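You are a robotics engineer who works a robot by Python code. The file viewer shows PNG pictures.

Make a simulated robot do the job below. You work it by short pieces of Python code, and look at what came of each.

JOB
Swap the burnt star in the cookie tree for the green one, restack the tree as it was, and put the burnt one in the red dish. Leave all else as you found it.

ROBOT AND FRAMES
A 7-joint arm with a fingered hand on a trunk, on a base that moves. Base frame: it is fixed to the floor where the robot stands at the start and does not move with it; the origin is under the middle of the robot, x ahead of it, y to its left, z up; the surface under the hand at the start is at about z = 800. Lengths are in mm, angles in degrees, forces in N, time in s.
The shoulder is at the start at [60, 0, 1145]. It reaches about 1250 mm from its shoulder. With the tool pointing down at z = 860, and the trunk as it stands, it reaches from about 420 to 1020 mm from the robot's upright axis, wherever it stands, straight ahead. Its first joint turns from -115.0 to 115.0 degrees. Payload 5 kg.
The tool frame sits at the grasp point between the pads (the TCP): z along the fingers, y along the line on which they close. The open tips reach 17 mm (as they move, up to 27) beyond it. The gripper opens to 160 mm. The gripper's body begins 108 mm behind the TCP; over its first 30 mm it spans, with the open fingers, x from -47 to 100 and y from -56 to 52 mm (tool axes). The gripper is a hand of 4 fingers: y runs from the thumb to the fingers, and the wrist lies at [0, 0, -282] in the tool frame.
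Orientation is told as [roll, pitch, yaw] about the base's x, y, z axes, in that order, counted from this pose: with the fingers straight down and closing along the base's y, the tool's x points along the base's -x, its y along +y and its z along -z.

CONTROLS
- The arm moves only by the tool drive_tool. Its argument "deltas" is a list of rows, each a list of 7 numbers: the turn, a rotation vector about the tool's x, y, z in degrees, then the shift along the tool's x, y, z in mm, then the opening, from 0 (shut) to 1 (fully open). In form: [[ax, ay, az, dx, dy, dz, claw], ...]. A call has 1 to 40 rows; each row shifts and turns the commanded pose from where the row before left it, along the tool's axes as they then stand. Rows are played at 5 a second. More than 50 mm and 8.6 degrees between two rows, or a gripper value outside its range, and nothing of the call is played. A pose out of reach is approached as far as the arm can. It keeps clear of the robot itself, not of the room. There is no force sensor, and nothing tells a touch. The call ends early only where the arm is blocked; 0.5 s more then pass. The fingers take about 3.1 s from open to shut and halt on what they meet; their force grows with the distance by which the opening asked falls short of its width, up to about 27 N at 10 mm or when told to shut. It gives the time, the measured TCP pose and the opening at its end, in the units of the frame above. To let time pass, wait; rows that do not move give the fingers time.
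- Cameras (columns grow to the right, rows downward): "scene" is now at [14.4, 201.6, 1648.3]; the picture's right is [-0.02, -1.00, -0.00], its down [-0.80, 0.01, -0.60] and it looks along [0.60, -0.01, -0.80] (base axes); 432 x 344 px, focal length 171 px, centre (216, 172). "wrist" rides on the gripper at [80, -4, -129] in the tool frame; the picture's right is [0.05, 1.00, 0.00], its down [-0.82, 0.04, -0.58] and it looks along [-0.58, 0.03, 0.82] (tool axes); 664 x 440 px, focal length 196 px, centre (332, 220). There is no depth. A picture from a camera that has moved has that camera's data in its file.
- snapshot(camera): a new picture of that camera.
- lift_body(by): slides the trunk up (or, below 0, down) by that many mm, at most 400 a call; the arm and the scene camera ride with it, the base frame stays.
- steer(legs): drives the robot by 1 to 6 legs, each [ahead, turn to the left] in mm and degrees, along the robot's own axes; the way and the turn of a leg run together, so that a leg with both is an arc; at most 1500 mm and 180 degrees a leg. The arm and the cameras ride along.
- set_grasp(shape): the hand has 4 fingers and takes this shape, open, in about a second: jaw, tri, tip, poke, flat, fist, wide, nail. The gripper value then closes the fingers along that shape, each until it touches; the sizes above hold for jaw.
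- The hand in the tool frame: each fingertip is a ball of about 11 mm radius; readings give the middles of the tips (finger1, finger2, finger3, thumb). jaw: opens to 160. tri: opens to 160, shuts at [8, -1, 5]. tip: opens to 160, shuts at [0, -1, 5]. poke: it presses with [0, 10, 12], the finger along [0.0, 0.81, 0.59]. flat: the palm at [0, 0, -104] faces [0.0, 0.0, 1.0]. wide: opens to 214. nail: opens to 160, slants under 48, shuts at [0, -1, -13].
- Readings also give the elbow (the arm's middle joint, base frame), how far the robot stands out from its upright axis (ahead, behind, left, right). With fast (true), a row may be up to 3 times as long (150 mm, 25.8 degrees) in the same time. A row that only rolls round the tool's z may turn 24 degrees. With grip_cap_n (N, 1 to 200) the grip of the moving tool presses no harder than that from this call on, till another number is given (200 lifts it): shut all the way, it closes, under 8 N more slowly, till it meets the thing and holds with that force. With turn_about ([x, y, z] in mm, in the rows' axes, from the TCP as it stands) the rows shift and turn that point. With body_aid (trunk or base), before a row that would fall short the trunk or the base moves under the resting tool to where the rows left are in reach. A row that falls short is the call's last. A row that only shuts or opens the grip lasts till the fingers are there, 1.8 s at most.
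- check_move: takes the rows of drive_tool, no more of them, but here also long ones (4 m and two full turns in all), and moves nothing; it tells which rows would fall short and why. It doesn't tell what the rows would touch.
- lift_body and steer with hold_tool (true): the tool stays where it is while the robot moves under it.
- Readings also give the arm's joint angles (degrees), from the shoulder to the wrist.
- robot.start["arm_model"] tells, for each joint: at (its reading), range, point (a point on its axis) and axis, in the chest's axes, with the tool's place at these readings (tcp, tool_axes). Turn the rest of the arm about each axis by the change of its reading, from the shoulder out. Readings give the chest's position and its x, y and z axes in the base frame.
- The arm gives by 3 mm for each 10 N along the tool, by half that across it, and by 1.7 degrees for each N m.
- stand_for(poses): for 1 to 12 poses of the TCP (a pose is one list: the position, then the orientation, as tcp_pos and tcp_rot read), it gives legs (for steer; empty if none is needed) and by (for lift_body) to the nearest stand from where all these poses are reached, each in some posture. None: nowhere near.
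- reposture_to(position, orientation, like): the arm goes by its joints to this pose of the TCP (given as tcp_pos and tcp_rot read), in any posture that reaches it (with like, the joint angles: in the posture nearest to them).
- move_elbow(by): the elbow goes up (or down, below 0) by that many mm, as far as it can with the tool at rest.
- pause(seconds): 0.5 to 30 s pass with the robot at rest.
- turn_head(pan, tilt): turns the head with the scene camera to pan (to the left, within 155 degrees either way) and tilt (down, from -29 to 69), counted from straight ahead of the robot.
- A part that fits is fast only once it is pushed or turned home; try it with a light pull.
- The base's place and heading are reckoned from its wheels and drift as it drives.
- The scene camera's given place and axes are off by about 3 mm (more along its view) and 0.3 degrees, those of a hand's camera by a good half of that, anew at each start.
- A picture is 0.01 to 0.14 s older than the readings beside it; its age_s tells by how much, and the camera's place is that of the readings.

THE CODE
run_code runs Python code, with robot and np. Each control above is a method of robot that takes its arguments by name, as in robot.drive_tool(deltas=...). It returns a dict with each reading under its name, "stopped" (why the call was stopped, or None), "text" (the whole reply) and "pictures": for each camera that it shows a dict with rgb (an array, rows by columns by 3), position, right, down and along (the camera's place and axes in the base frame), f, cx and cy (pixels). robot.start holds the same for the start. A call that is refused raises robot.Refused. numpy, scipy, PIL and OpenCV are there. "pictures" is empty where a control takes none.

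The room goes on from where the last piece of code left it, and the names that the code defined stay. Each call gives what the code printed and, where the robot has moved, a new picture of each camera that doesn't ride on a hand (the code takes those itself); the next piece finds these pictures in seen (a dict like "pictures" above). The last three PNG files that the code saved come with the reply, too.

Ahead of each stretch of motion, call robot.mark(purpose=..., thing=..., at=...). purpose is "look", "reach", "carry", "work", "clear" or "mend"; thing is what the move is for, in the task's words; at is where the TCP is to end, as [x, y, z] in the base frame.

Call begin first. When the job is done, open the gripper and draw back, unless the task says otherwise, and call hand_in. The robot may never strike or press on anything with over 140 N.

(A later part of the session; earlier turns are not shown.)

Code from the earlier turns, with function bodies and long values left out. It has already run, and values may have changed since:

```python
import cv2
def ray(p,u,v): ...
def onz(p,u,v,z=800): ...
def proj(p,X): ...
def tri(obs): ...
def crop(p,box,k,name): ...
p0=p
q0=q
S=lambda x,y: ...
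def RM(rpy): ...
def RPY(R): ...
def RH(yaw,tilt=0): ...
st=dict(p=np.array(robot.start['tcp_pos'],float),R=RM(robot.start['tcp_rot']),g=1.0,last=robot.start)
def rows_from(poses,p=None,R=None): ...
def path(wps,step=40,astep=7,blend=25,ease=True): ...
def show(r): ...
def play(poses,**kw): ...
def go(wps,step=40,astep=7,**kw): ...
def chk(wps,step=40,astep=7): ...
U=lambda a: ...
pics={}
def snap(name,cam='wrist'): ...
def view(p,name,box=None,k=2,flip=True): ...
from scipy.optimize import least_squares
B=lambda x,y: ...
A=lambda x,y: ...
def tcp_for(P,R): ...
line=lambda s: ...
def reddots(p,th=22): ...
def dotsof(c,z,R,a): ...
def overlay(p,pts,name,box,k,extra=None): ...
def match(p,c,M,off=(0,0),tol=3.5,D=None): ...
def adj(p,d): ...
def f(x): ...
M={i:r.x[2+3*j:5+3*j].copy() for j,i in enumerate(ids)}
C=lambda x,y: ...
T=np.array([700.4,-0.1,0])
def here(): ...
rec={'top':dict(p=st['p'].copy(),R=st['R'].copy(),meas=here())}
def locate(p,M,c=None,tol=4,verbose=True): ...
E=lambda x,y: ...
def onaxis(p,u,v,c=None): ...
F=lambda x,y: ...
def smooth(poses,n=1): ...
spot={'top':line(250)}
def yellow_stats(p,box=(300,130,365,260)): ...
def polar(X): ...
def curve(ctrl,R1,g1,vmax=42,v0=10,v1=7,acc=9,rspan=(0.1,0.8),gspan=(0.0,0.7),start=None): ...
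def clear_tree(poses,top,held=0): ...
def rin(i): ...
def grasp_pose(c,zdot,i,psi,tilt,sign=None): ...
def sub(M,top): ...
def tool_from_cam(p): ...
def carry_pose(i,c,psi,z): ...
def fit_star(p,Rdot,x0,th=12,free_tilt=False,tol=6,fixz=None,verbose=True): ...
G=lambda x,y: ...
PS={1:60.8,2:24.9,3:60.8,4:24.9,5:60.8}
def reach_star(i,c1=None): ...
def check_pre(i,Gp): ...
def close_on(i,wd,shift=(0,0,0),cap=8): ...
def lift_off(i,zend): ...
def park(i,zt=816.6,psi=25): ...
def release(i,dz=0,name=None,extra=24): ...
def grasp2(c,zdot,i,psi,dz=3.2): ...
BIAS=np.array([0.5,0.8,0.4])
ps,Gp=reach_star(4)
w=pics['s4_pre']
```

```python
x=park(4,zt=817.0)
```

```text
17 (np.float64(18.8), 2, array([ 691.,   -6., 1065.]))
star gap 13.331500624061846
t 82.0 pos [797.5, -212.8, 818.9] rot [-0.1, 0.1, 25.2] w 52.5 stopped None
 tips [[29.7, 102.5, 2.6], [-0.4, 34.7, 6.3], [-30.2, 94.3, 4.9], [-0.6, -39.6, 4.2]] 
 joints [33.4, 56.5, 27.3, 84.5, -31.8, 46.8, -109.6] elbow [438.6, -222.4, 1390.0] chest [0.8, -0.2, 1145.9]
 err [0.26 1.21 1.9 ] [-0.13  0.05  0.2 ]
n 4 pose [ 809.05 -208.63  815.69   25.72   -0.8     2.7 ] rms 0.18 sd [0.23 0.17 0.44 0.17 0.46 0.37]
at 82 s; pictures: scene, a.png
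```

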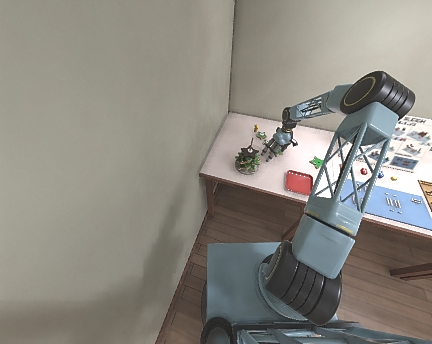

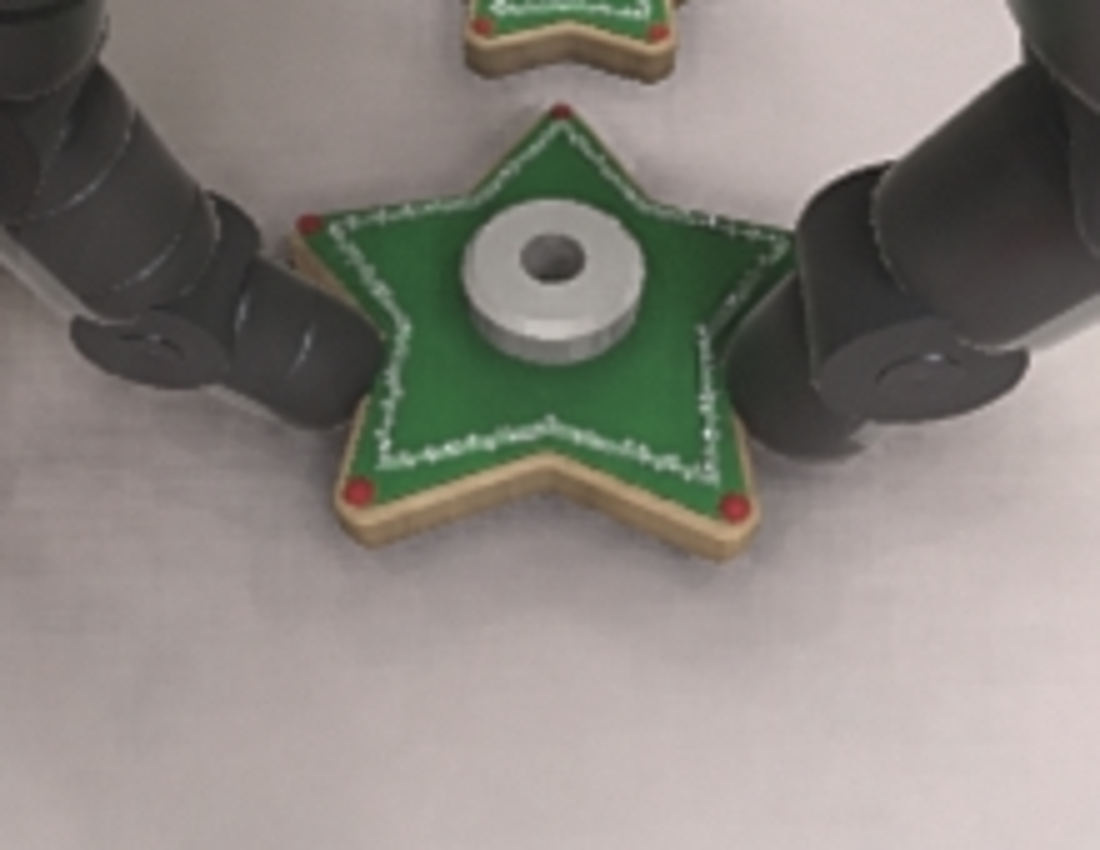

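```python
w=release(4,0)
rec[4]['table']=fit_star(w,M[4][1],[809,-208.6,813,25.7],tol=6)
view(w,'b.png')
view(pics['s4_up'],'c.png')
```

```text
t 84.0 pos [797.3, -212.6, 818.6] rot [0.0, 0.1, 25.2] w 82.0 stopped None
 tips [[30.3, 123.9, -14.2], [0.2, 53.8, 5.1], [-30.4, 122.8, -13.0], [-0.6, -50.8, 4.6]] 
 joints [33.5, 56.6, 27.4, 84.4, -31.8, 46.9, -109.7] elbow [437.9, -226.2, 1389.2] chest [0.8, -0.2, 1145.9]
 err [0.06 1.41 1.6 ] [-0.04  0.09  0.2 ]
n 5 pose [ 809.97 -209.37  813.63   25.68    0.      0.  ] rms 0.19 sd [0.18 0.12 0.3  0.13 0.01 0.01]
at 84 s; pictures: scene, a.png, b.png, c.png
```

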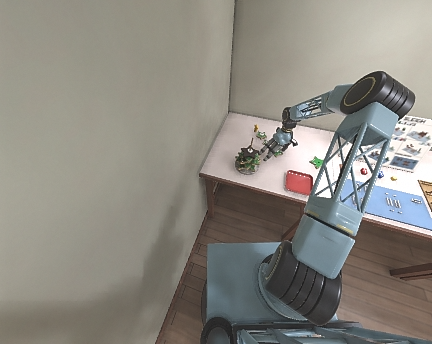

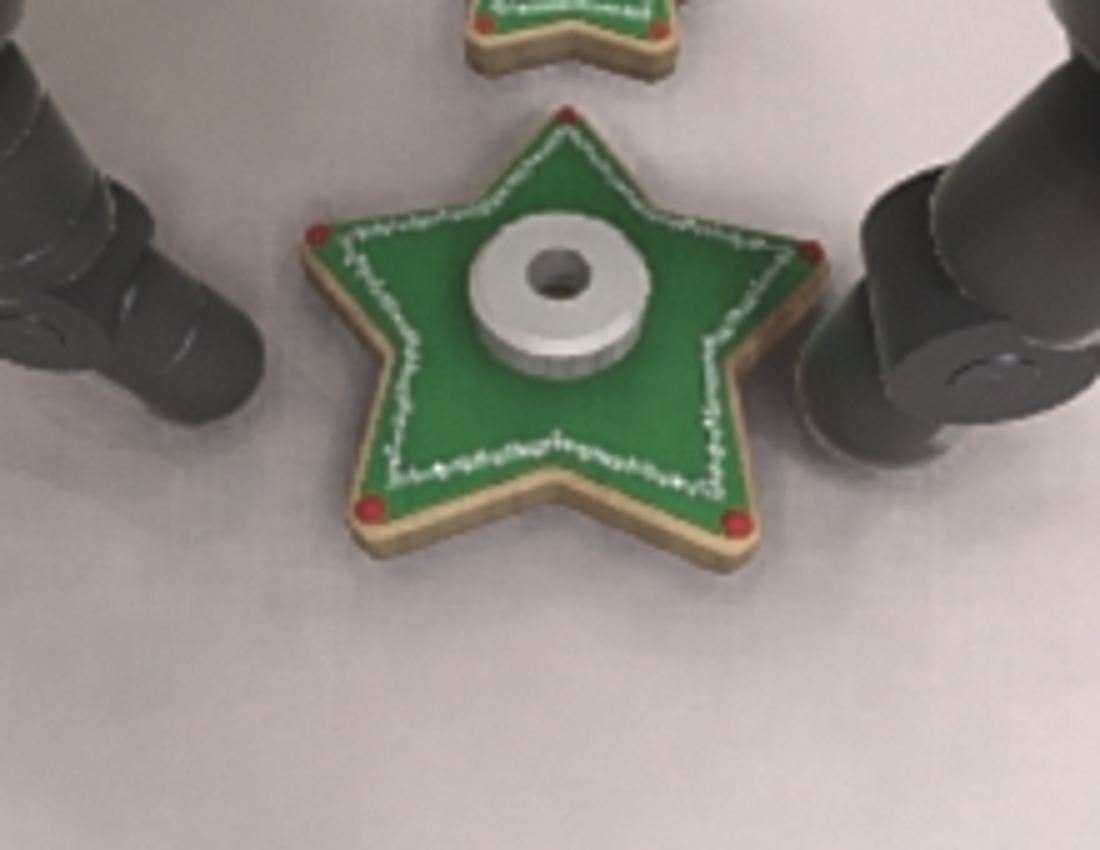

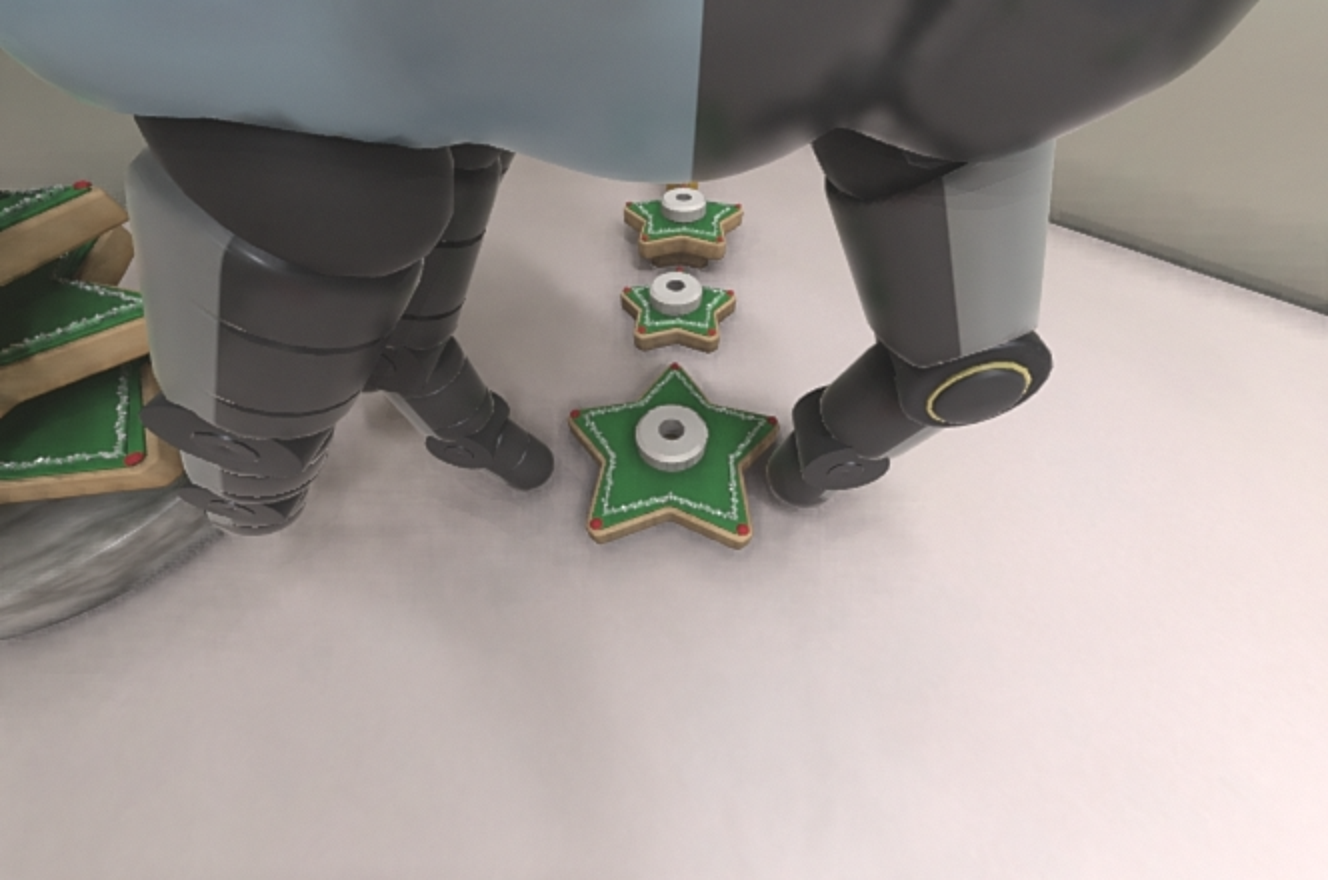

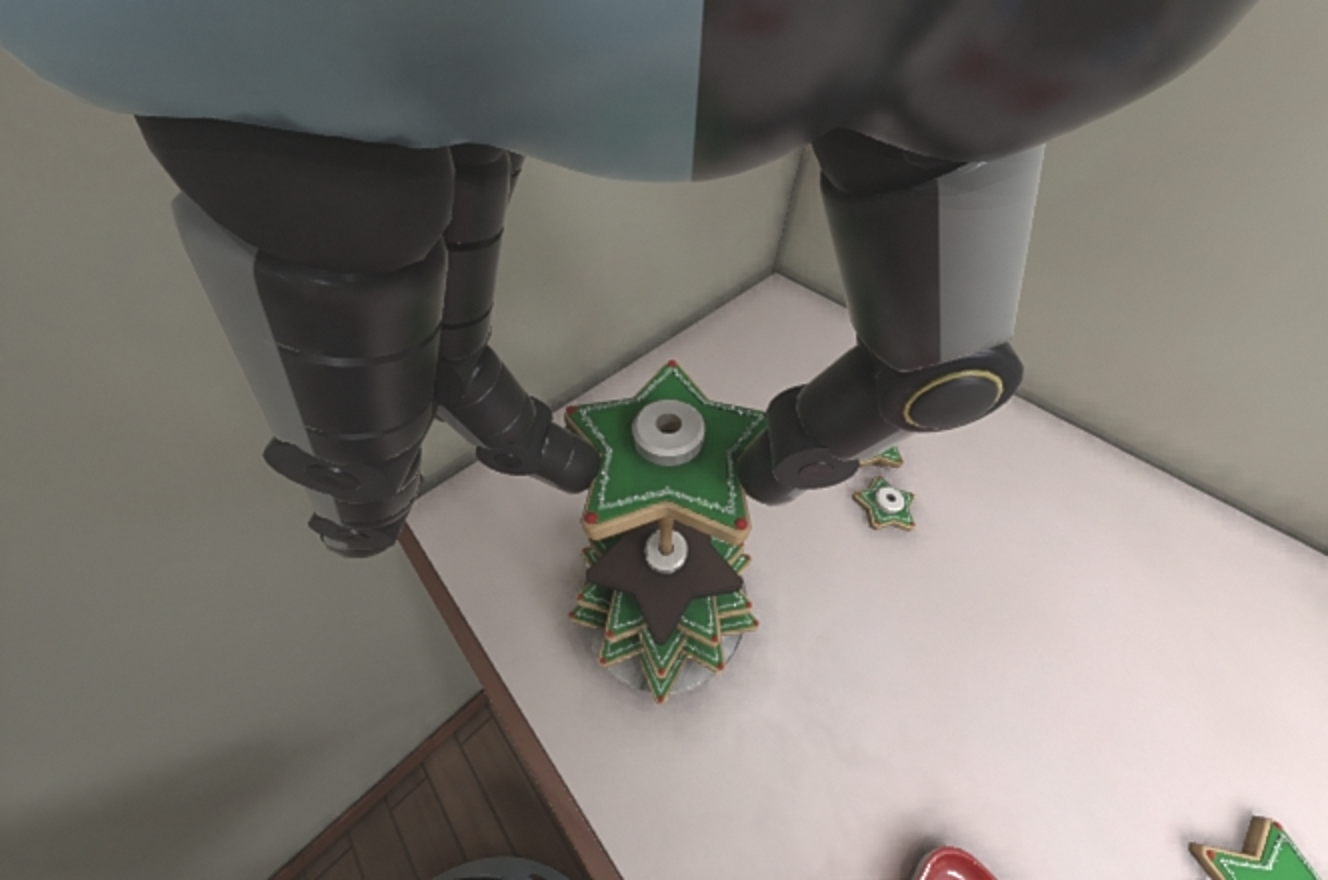

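```python
def in_tool(p,x):
    P,R=tool_from_cam(p); return R.T@(x[:3]-P)
for k,i,x0 in [('s2_pre',2,[700,0,993,25]),('s2_up',2,[701,0,1064,25.5]),('s2_down',2,[895,-169,815,25.5]),('s2_rel',2,[895.6,-168.8,813.5,25]),('s3_up',3,[702,1,1064,61.7]),('s4_up',4,[701,0,1064.7,24.7]),('s4_rel',4,[810,-209,813.6,25.7])]:
    x=fit_star(pics[k],M[i][1],x0,free_tilt=True,tol=4,verbose=False); print(k,in_tool(pics[k],x),x[4:])
# dish and green star
ws=pics['s4_up']
print('green dots',[onz(ws,*F(*xy),813) for xy in [(1279,826),(1212,856)]])
print('green from start',onz(q0,290+438/14,210+400/14,812),[onz(q0,290+x/14,210+y/14,812) for x,y in [(455,600),(190,470),(710,462),(252,222),(600,207)]])
for z in (815,822): print(z,[onz(q0,x/2,y/2,z).round() for x,y in [(783,293),(718,405),(822,453),(895,338)]])
view(q0,'a.png',(350,135,455,235),9,False)
s=snap('sc2','scene'); view(s,'b.png',(275,145,345,205),14,False)
view(pics['s4_up'],'c.png',(0,0,230,60),6)
```

```text
s2_pre [-9.45 -0.83  4.55] [ 0.25 -0.14]
s2_up [-10.02  -1.01   4.82] [-0.86  1.22]
s2_down [-10.2   -1.13   4.63] [-0.45  1.5 ]
s2_rel [-10.4   -2.11   5.92] [ 0.26 -0.27]
s3_up [-12.61  -0.73   1.03] [-0.57  0.06]
s4_up [-12.57  -1.49   2.72] [-0.88  1.41]
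s4_rel [-12.31  -2.71   5.65] [0.18 0.09]
green dots [array([ 760.22, -455.32,  813.  ]), array([ 720.03, -409.11,  813.  ])]
green from start [ 704.59 -457.07  812.  ] [array([ 756.04, -452.67,  812.  ]), array([ 724.45, -503.71,  812.  ]), array([ 717.3 , -405.33,  812.  ]), array([ 664.92, -490.88,  812.  ]), array([ 658.39, -429.4 ,  812.  ])]
815 [array([ 465., -328.,  815.]), array([ 590., -374.,  815.]), array([ 651., -236.,  815.]), array([ 503., -204.,  815.])]
822 [array([ 463., -330.,  822.]), array([ 586., -375.,  822.]), array([ 646., -240.,  822.]), array([ 500., -208.,  822.])]
at 84 s; pictures: a.png, b.png, c.png
```

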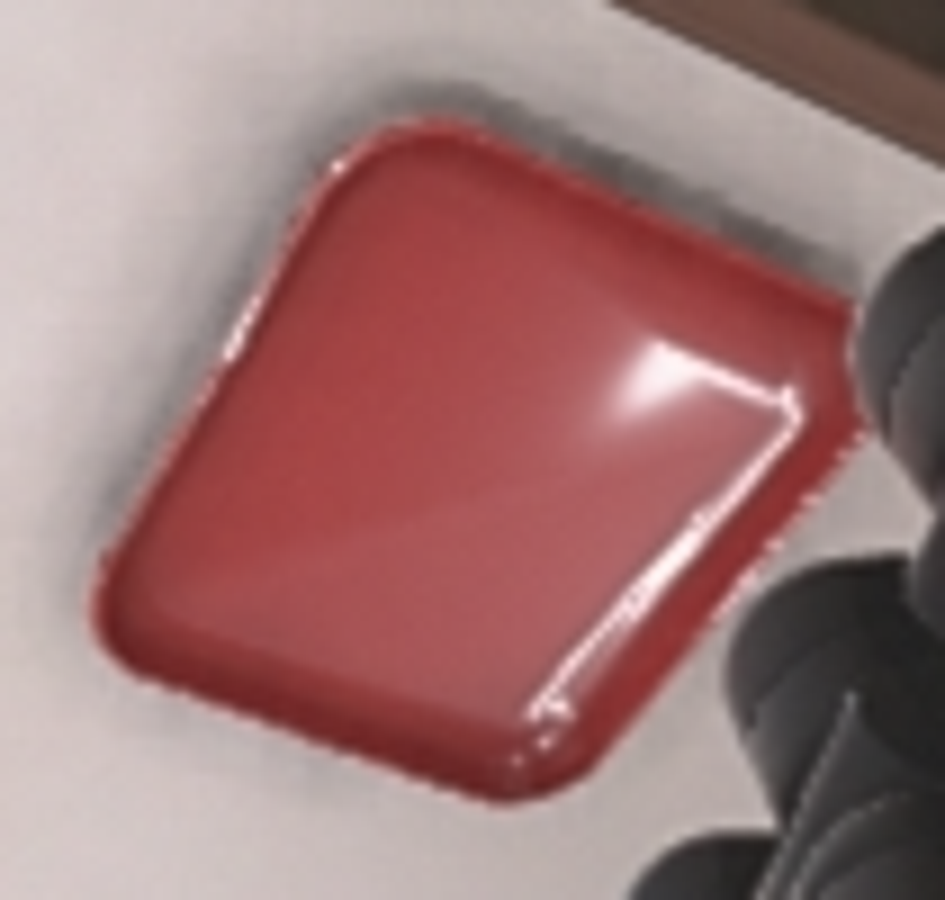

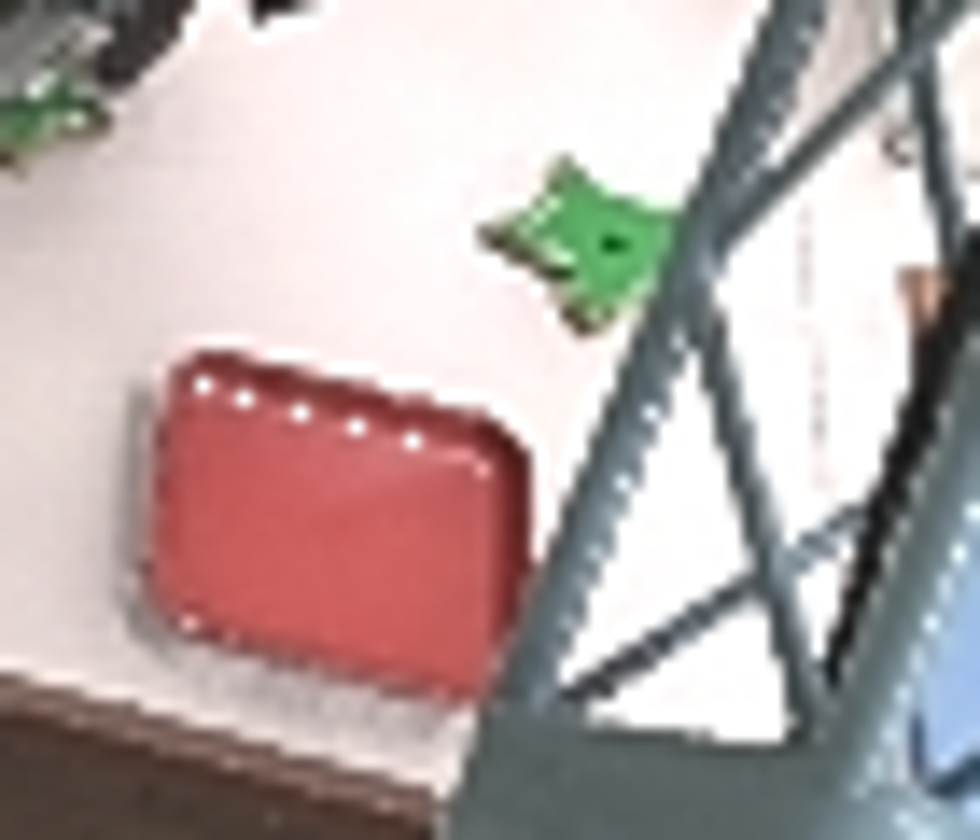

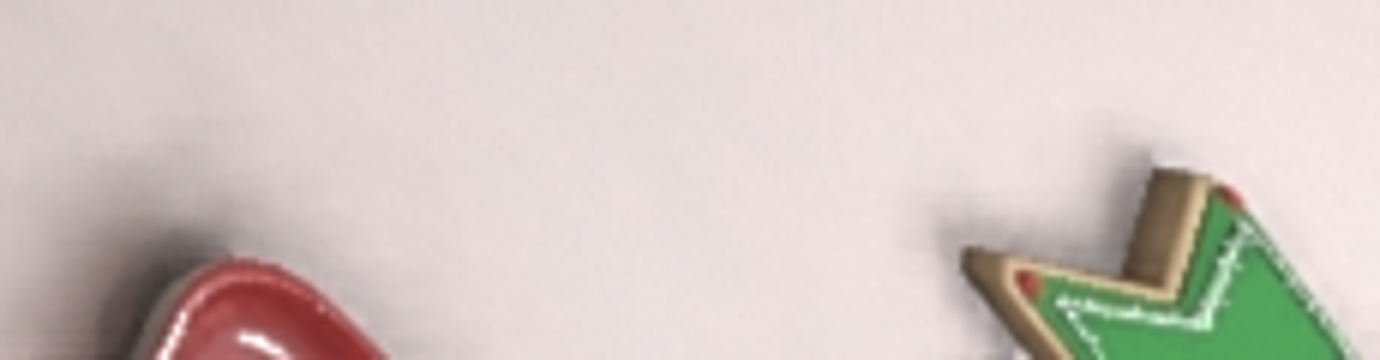

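```python
def red_edge(p,box,th=0.28):
    a=p['rgb'][box[1]:box[3],box[0]:box[2]].astype(np.float32); k=6
    a=cv2.resize(a,None,fx=k,fy=k,interpolation=cv2.INTER_CUBIC)
    red=(a[...,0]-a[...,1])/(a[...,0]+1); m=(red>th).astype(np.uint8)
    cs,_=cv2.findContours(m,cv2.RETR_EXTERNAL,cv2.CHAIN_APPROX_NONE); c=max(cs,key=cv2.contourArea)
    h=cv2.convexHull(c); hm=np.zeros_like(m); cv2.fillConvexPoly(hm,h,1)
    c=cv2.findContours(hm,cv2.RETR_EXTERNAL,cv2.CHAIN_APPROX_NONE)[0][0][::6,0]
    return (c+.5)/k+box[:2]
e0=red_edge(q0,(355,144,450,230)); e0=e0[e0[:,0]<440]
e1=red_edge(p0,(282,166,318,198))
e2=red_edge(pics['s4_up'],(150,0,215,25)); e2=e2[e2[:,1]>2]
def sd_rsq(X,x):
    d=X[:2]-x[:2]; a=np.radians(x[2]); q=np.abs([d[0]*np.cos(a)+d[1]*np.sin(a),-d[0]*np.sin(a)+d[1]*np.cos(a)])-(np.array([x[3],x[6]])-x[4])
    return np.linalg.norm(np.maximum(q,0))+min(q.max(),0)-x[4]
f=lambda x:np.r_[[sd_rsq(onz(q0,u,v,x[5]),x)/1.0 for u,v in e0],[sd_rsq(onz(p0,u,v,x[5]),x)/4 for u,v in e1],[sd_rsq(onz(pics['s4_up'],u,v,x[5]),x)/1.0 for u,v in e2]]
r=least_squares(f,[553,-284,-20,75,25,820,75],loss='soft_l1'); dish=r.x; print(dish,np.sqrt((r.fun**2).mean()),len(e0),len(e1),len(e2))
ws=pics['s4_up']
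print('burnt tips',[polar(onz(ws,440-x/5,280-y/5,926.5)) for x,y in [(348,632),(533,803),(735,657)]],'notches',[polar(onz(ws,440-x/5,280-y/5,927)) for x,y in [(468,680),(608,690)]])
```

```text
[ 554.01 -284.27  -19.89   75.56   26.92  819.42   75.35] 1.1245238451868524 191 86 43
burnt tips [array([ 54.6, 129.6, 926.5]), array([ 53.4, 203.6, 926.5]), array([ 53.6, 277.1, 926.5])] notches [array([ 31.8, 167.2, 927. ]), array([ 31.4, 238.1, 927. ])]
at 84 s; pictures: none, as the robot has not moved
```

```python
PS[5]=59.6
Rb=RH(PS[5],10); d5=31.7+11.8
Gp=tcp_for(np.r_[T[:2],M[5][0]-2.6]-(0.309*d5+0.3)*U(PS[5])-0.7*U(PS[5]+90),Rb); g=(59+28)/160
robot.mark(purpose='reach',thing='burnt star',at=list(map(float,Gp)))
top=np.r_[Gp[:2],1078]
a=curve([st['p']+[0,0,160],top+[70,-80,45],top+[0,0,40],np.r_[Gp[:2],1040]-BIAS],Rb,g,v1=24,acc=8)
n=7; u=np.linspace(0,1,n+1)[1:]; u=1-(1-u)**1.5
b=[(np.r_[Gp[:2],1040+(Gp[2]-1040)*x]-BIAS,Rb,g) for x in u]
c=clear_tree(a,5); print(c,len(a+b),robot.check_move(deltas=rows_from(a+b))['text'])
if c[0]>8:
    play(a+b); check_pre(5,Gp); view(pics['s5_pre'],'b.png',(200,40,470,420),3)
```

```text
(np.float64(18.8), 1, array([772., -88., 847.])) 20 every row is in reach
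fingertips at the last pose, as now bent (base frame): [[569.0, 22.0, 939.0], [646.0, 15.0, 925.0], [600.0, 73.0, 948.0], [737.0, -38.0, 927.0]]
t 88.5 pos [692.1, -11.5, 931.6] rot [-0.1, -10.1, 59.4] w 86.3 stopped None
 tips [[30.1, 125.5, -14.5], [0.2, 53.8, 5.1], [-29.8, 125.3, -14.6], [0.3, -56.7, 3.8]] 
 joints [39.1, 39.7, 44.3, 111.5, -30.3, 36.6, -128.4] elbow [345.7, -192.4, 1510.1] chest [0.9, -0.1, 1146.3]
 err [-0.15  1.85  0.98] [ 0.04 -0.14 -0.22]
n 10 adj [-0.    0.79 -1.55  0.01 -0.07  0.23] rms 0.4936219574051106
by picture: ahead 2.1 left 0.6 up -1.0 [ -0.19 -10.12  59.61]
by reading: ahead 0.6 left 1.1 up 0.6
at 88 s; pictures: scene, a.png, b.png
```

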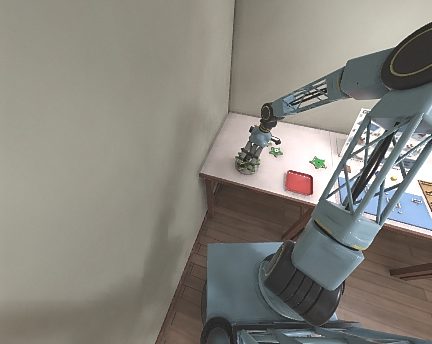

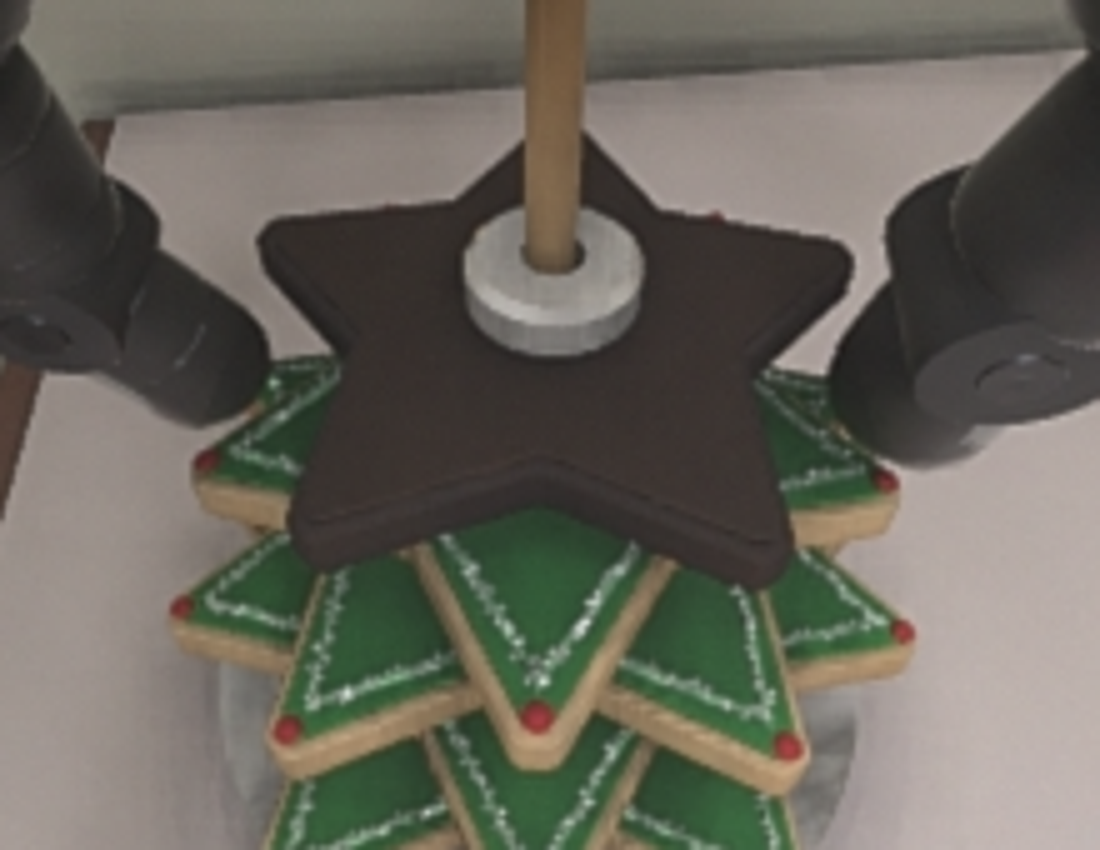

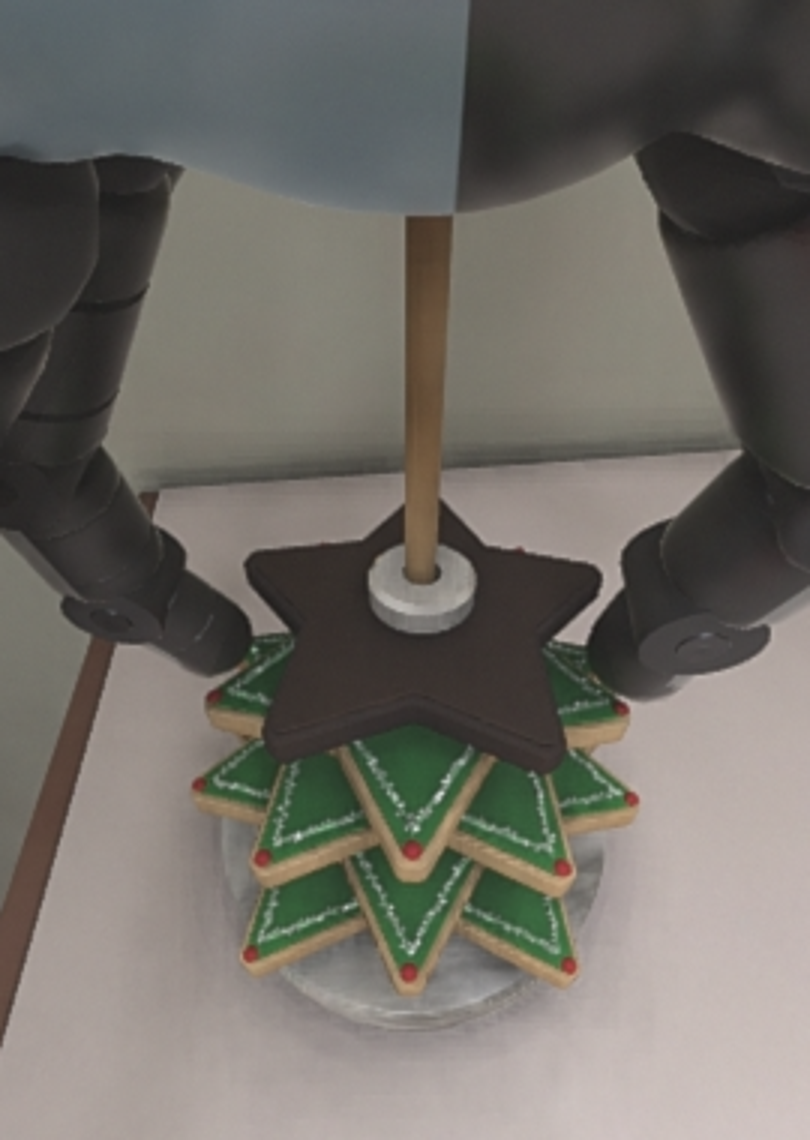

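```python
P=st['p']-0.4*U(PS[5]); R=st['R']
play([(P,R,68/160),(P,R,52/160),(P,R,52/160)],grip_cap_n=10)
w=snap('s5_grip'); view(w,'a.png',(220,110,440,280),5)
rec[5]=dict(p=st['p'].copy(),R=st['R'].copy(),meas=here(),tilt=10,width=st['last']['width'])
```

```text
t 90.4 pos [694.0, -13.8, 930.7] rot [-0.1, -10.2, 59.4] w 58.5 stopped None
 tips [[29.4, 114.2, -5.8], [-0.6, 39.5, 5.5], [-30.2, 107.2, -0.8], [-0.5, -43.4, 3.5]] 
 joints [39.2, 39.7, 44.3, 111.5, -30.3, 36.6, -128.5] elbow [345.7, -192.4, 1510.1] chest [0.9, -0.2, 1146.3]
 err [ 1.95 -0.11  0.08] [ 0.12 -0.19 -0.22]
at 90 s; pictures: scene, a.png
```

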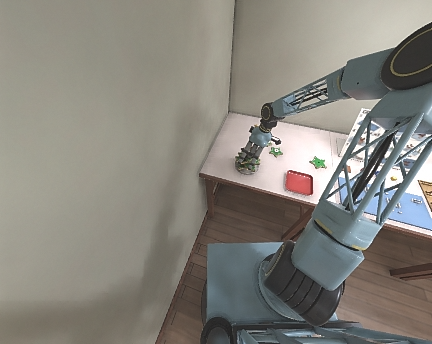

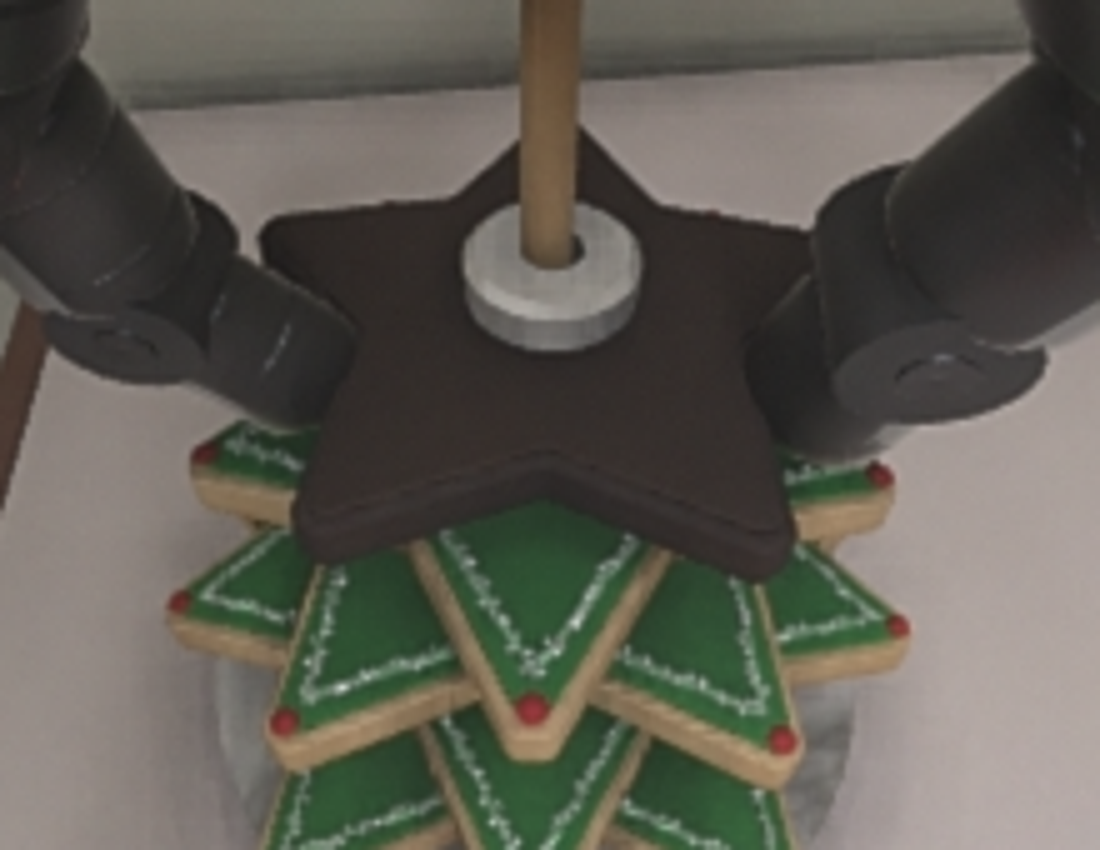

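```python
robot.mark(purpose='carry',thing='burnt star, off the rod to the red dish',at=[545,-288,822])
lift_off(5,1066)
view(pics['s5_up'],'a.png')
```

```text
t 92.9 pos [690.8, -13.1, 1066.2] rot [-0.1, -10.1, 59.4] w 58.5 stopped None
 tips [[30.2, 99.3, 4.0], [-0.6, 39.5, 5.5], [-30.8, 102.9, 2.1], [-0.5, -42.2, 4.2]] 
 joints [46.3, 30.8, 53.9, 107.2, -21.3, 49.4, -133.9] elbow [273.6, -179.8, 1561.9] chest [1.1, -0.2, 1146.3]
 err [-1.25  0.59  0.2 ] [ 0.04 -0.14 -0.22]
at 93 s; pictures: scene, b.png, a.png
```

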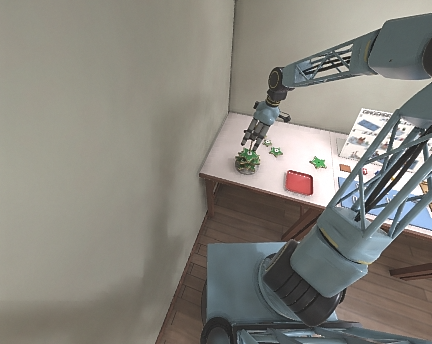

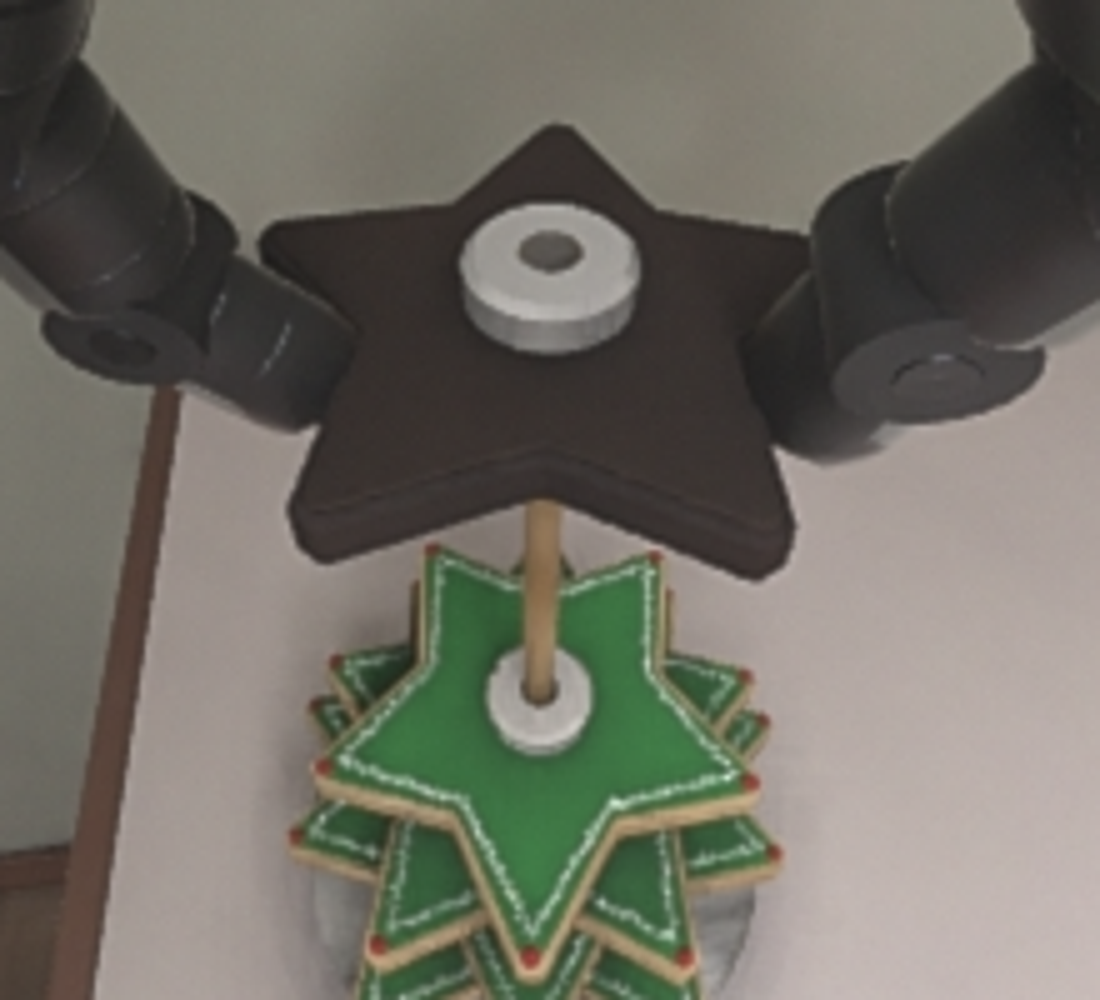

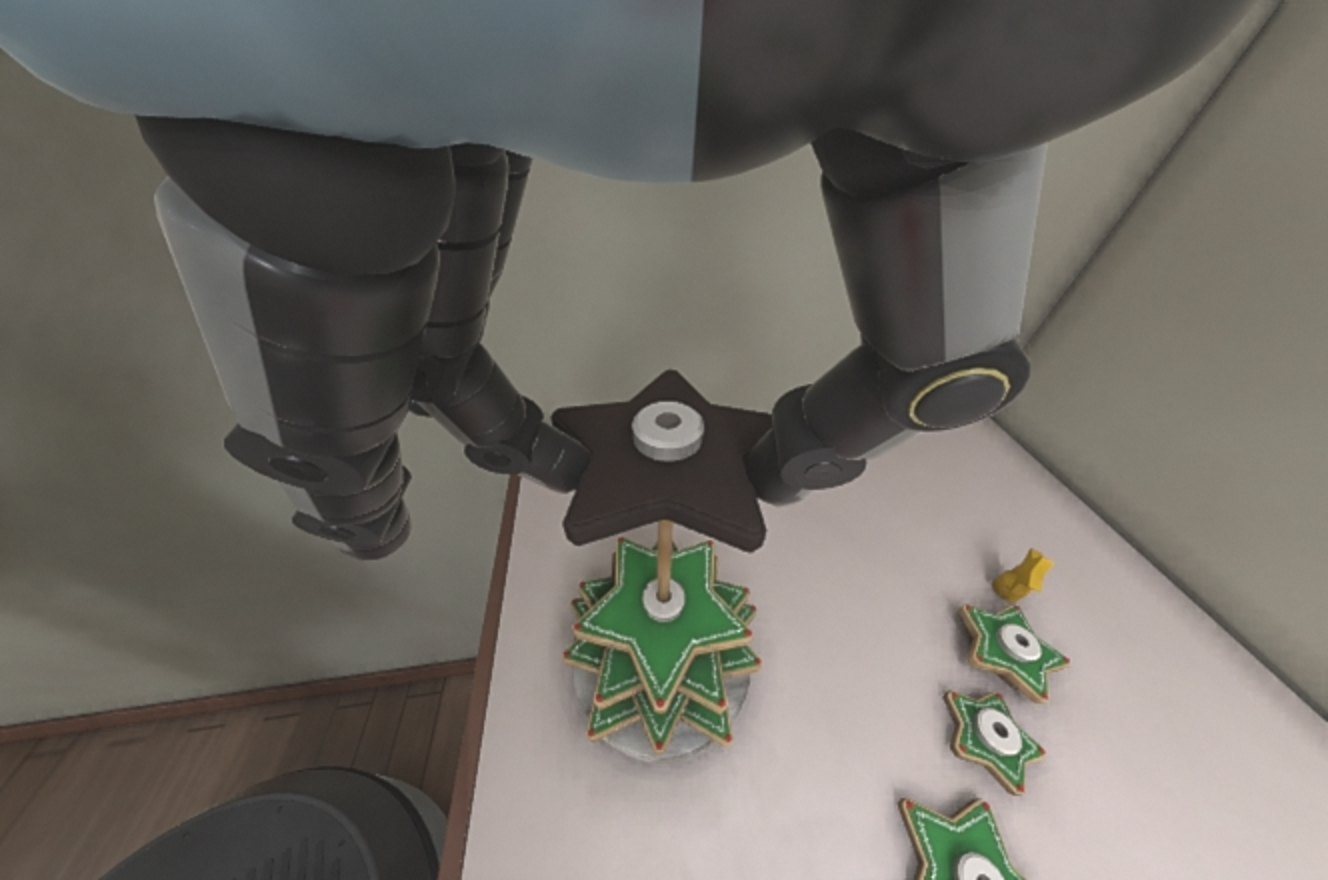

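```python
psd=10; cd=np.r_[dish[:2],0]+2.5*U(psd+90)
Pd,Rd=carry_pose(5,cd,psd,821.3); Pd[:2]-=BIAS[:2]
robot.mark(purpose='carry',thing='burnt star, to the red dish',at=list(map(float,Pd)))
d=(Pd-st['p'])*[1,1,0]
ps=curve([st['p']+0.75*d+[0,0,30],Pd+[0,0,220],Pd+[0,0,22]],Rd,st['g'],v0=9,v1=8,acc=7,vmax=38)
c=clear_tree(ps,6,59); print(len(ps),c,robot.check_move(deltas=rows_from(ps+[(Pd,Rd,st['g'])]))['text'])
if c[0]>8:
    play(ps); w=snap('s5_low'); view(w,'a.png')
    a=np.radians(dish[2]); Q=np.array([[np.cos(a),-np.sin(a)],[np.sin(a),np.cos(a)]])
    out=[np.r_[dish[:2]+Q@(np.array([sx,sy])*(75.5-27)+27*np.array([sx*np.cos(t),sy*np.sin(t)])),819.5] for sx in(-1,1) for sy in(-1,1) for t in np.linspace(0,np.pi/2,4)]
    overlay(w,proj(w,np.array(out)),'b.png',(170,40,500,340),3)
```

```text
17 (np.float64(41.9), 0, array([ 650.,    9., 1060.])) every row is in reach
fingertips at the last pose, as now bent (base frame): [[493.0, -193.0, 812.0], [533.0, -247.0, 815.0], [550.0, -179.0, 824.0], [547.0, -327.0, 817.0]]
t 96.8 pos [539.0, -287.4, 842.9] rot [-0.2, -10.0, 10.3] w 58.3 stopped None
 tips [[30.2, 99.3, 4.0], [-0.6, 39.5, 5.5], [-30.8, 102.9, 2.1], [-0.5, -42.2, 4.2]] 
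 joints [54.7, 36.7, 24.0, 124.8, -27.3, 15.4, -110.3] elbow [264.4, -258.3, 1522.5] chest [1.0, -0.4, 1146.3]
 err [ 0.51 -0.78 -0.4 ] [-0.19 -0.03  0.27]
at 97 s; pictures: scene, a.png, b.png
```

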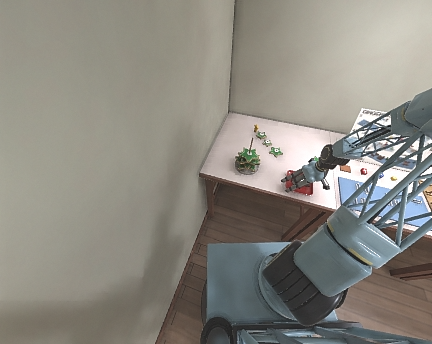

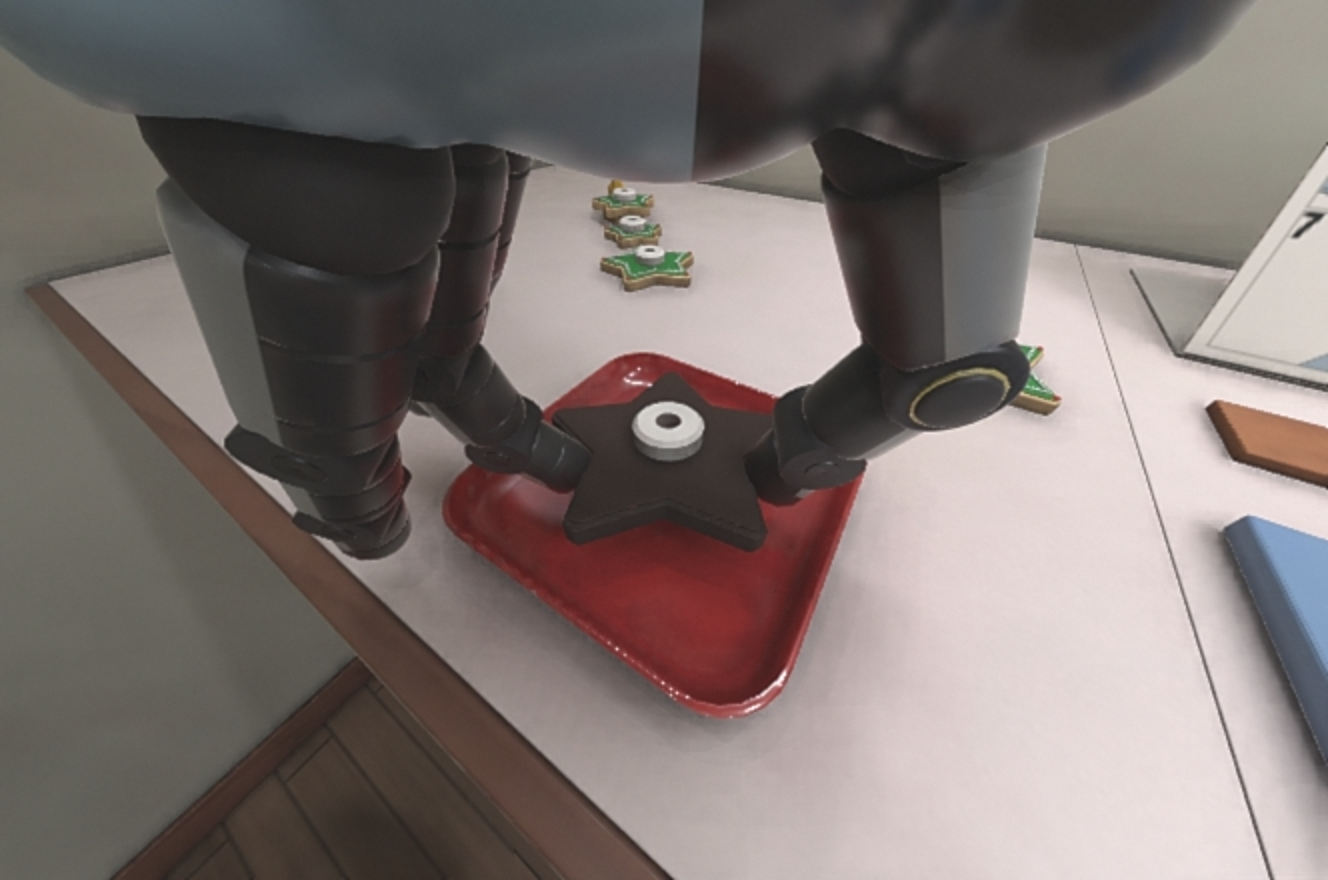

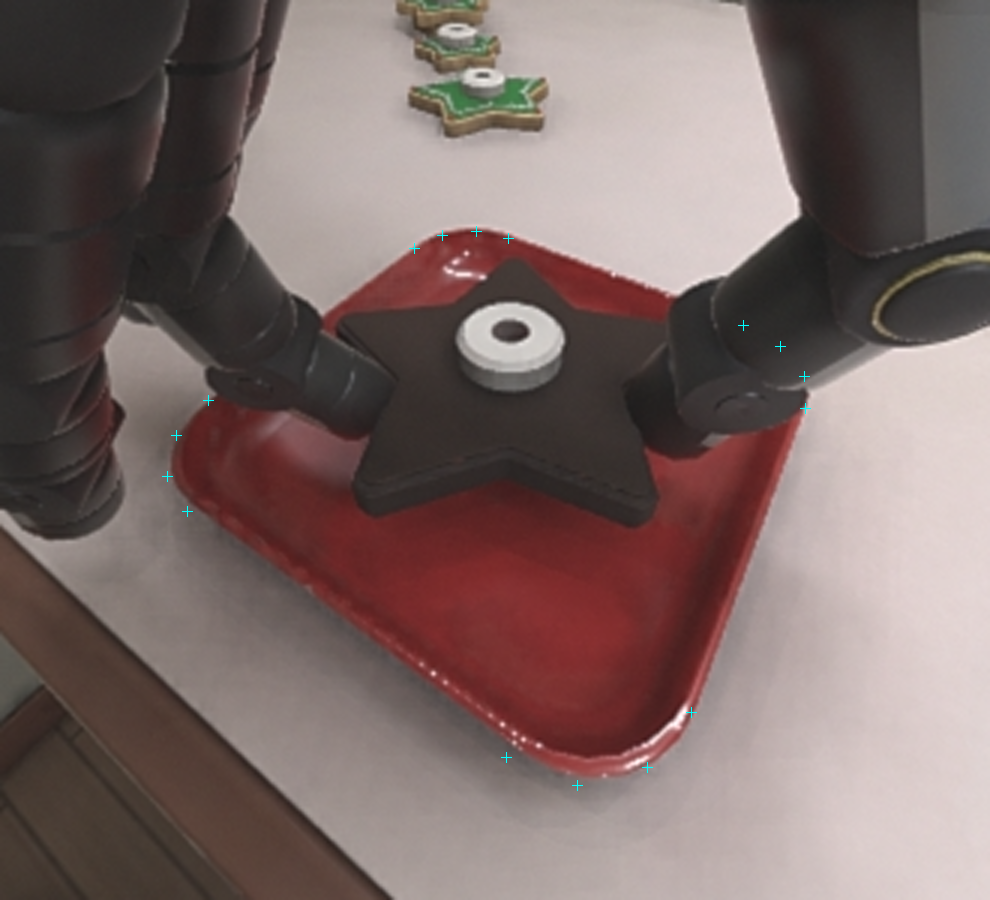

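```python
Pd2=Pd+2*U(10); g=st['g']
play([(np.r_[Pd2[:2],z],Rd,g) for z in (834,827,823,821.5)])
w=snap('s5_down'); view(w,'b.png',(170,40,500,340),3)
if here()[0][2]-st['p'][2]<4:
    w=release(5,0,extra=14)
```

```text
t 98.0 pos [540.4, -284.7, 822.2] rot [0.1, -10.0, 9.9] w 58.7 stopped None
 tips [[30.2, 99.3, 4.0], [-0.6, 39.5, 5.5], [-30.8, 102.9, 2.1], [-0.5, -42.2, 4.2]] 
 joints [52.9, 38.7, 22.0, 124.3, -28.1, 13.6, -109.1] elbow [278.1, -263.5, 1510.2] chest [0.6, -0.1, 1146.4]
 err [-0.06  1.57  0.7 ] [ 0.1   0.02 -0.08]
t 100.0 pos [541.8, -287.1, 822.8] rot [0.0, -10.1, 9.8] w 66.7 stopped None
 tips [[29.6, 116.8, -8.4], [0.2, 40.7, 5.5], [-30.2, 115.3, -8.0], [0.2, -46.7, 3.0]] 
 joints [52.7, 38.7, 21.7, 124.4, -28.1, 13.4, -109.0] elbow [279.8, -264.8, 1512.0] chest [0.8, -0.2, 1146.3]
 err [ 1.34 -0.83  1.3 ] [ 0.02 -0.1  -0.2 ]
at 100 s; pictures: scene, b.png, a.png
```

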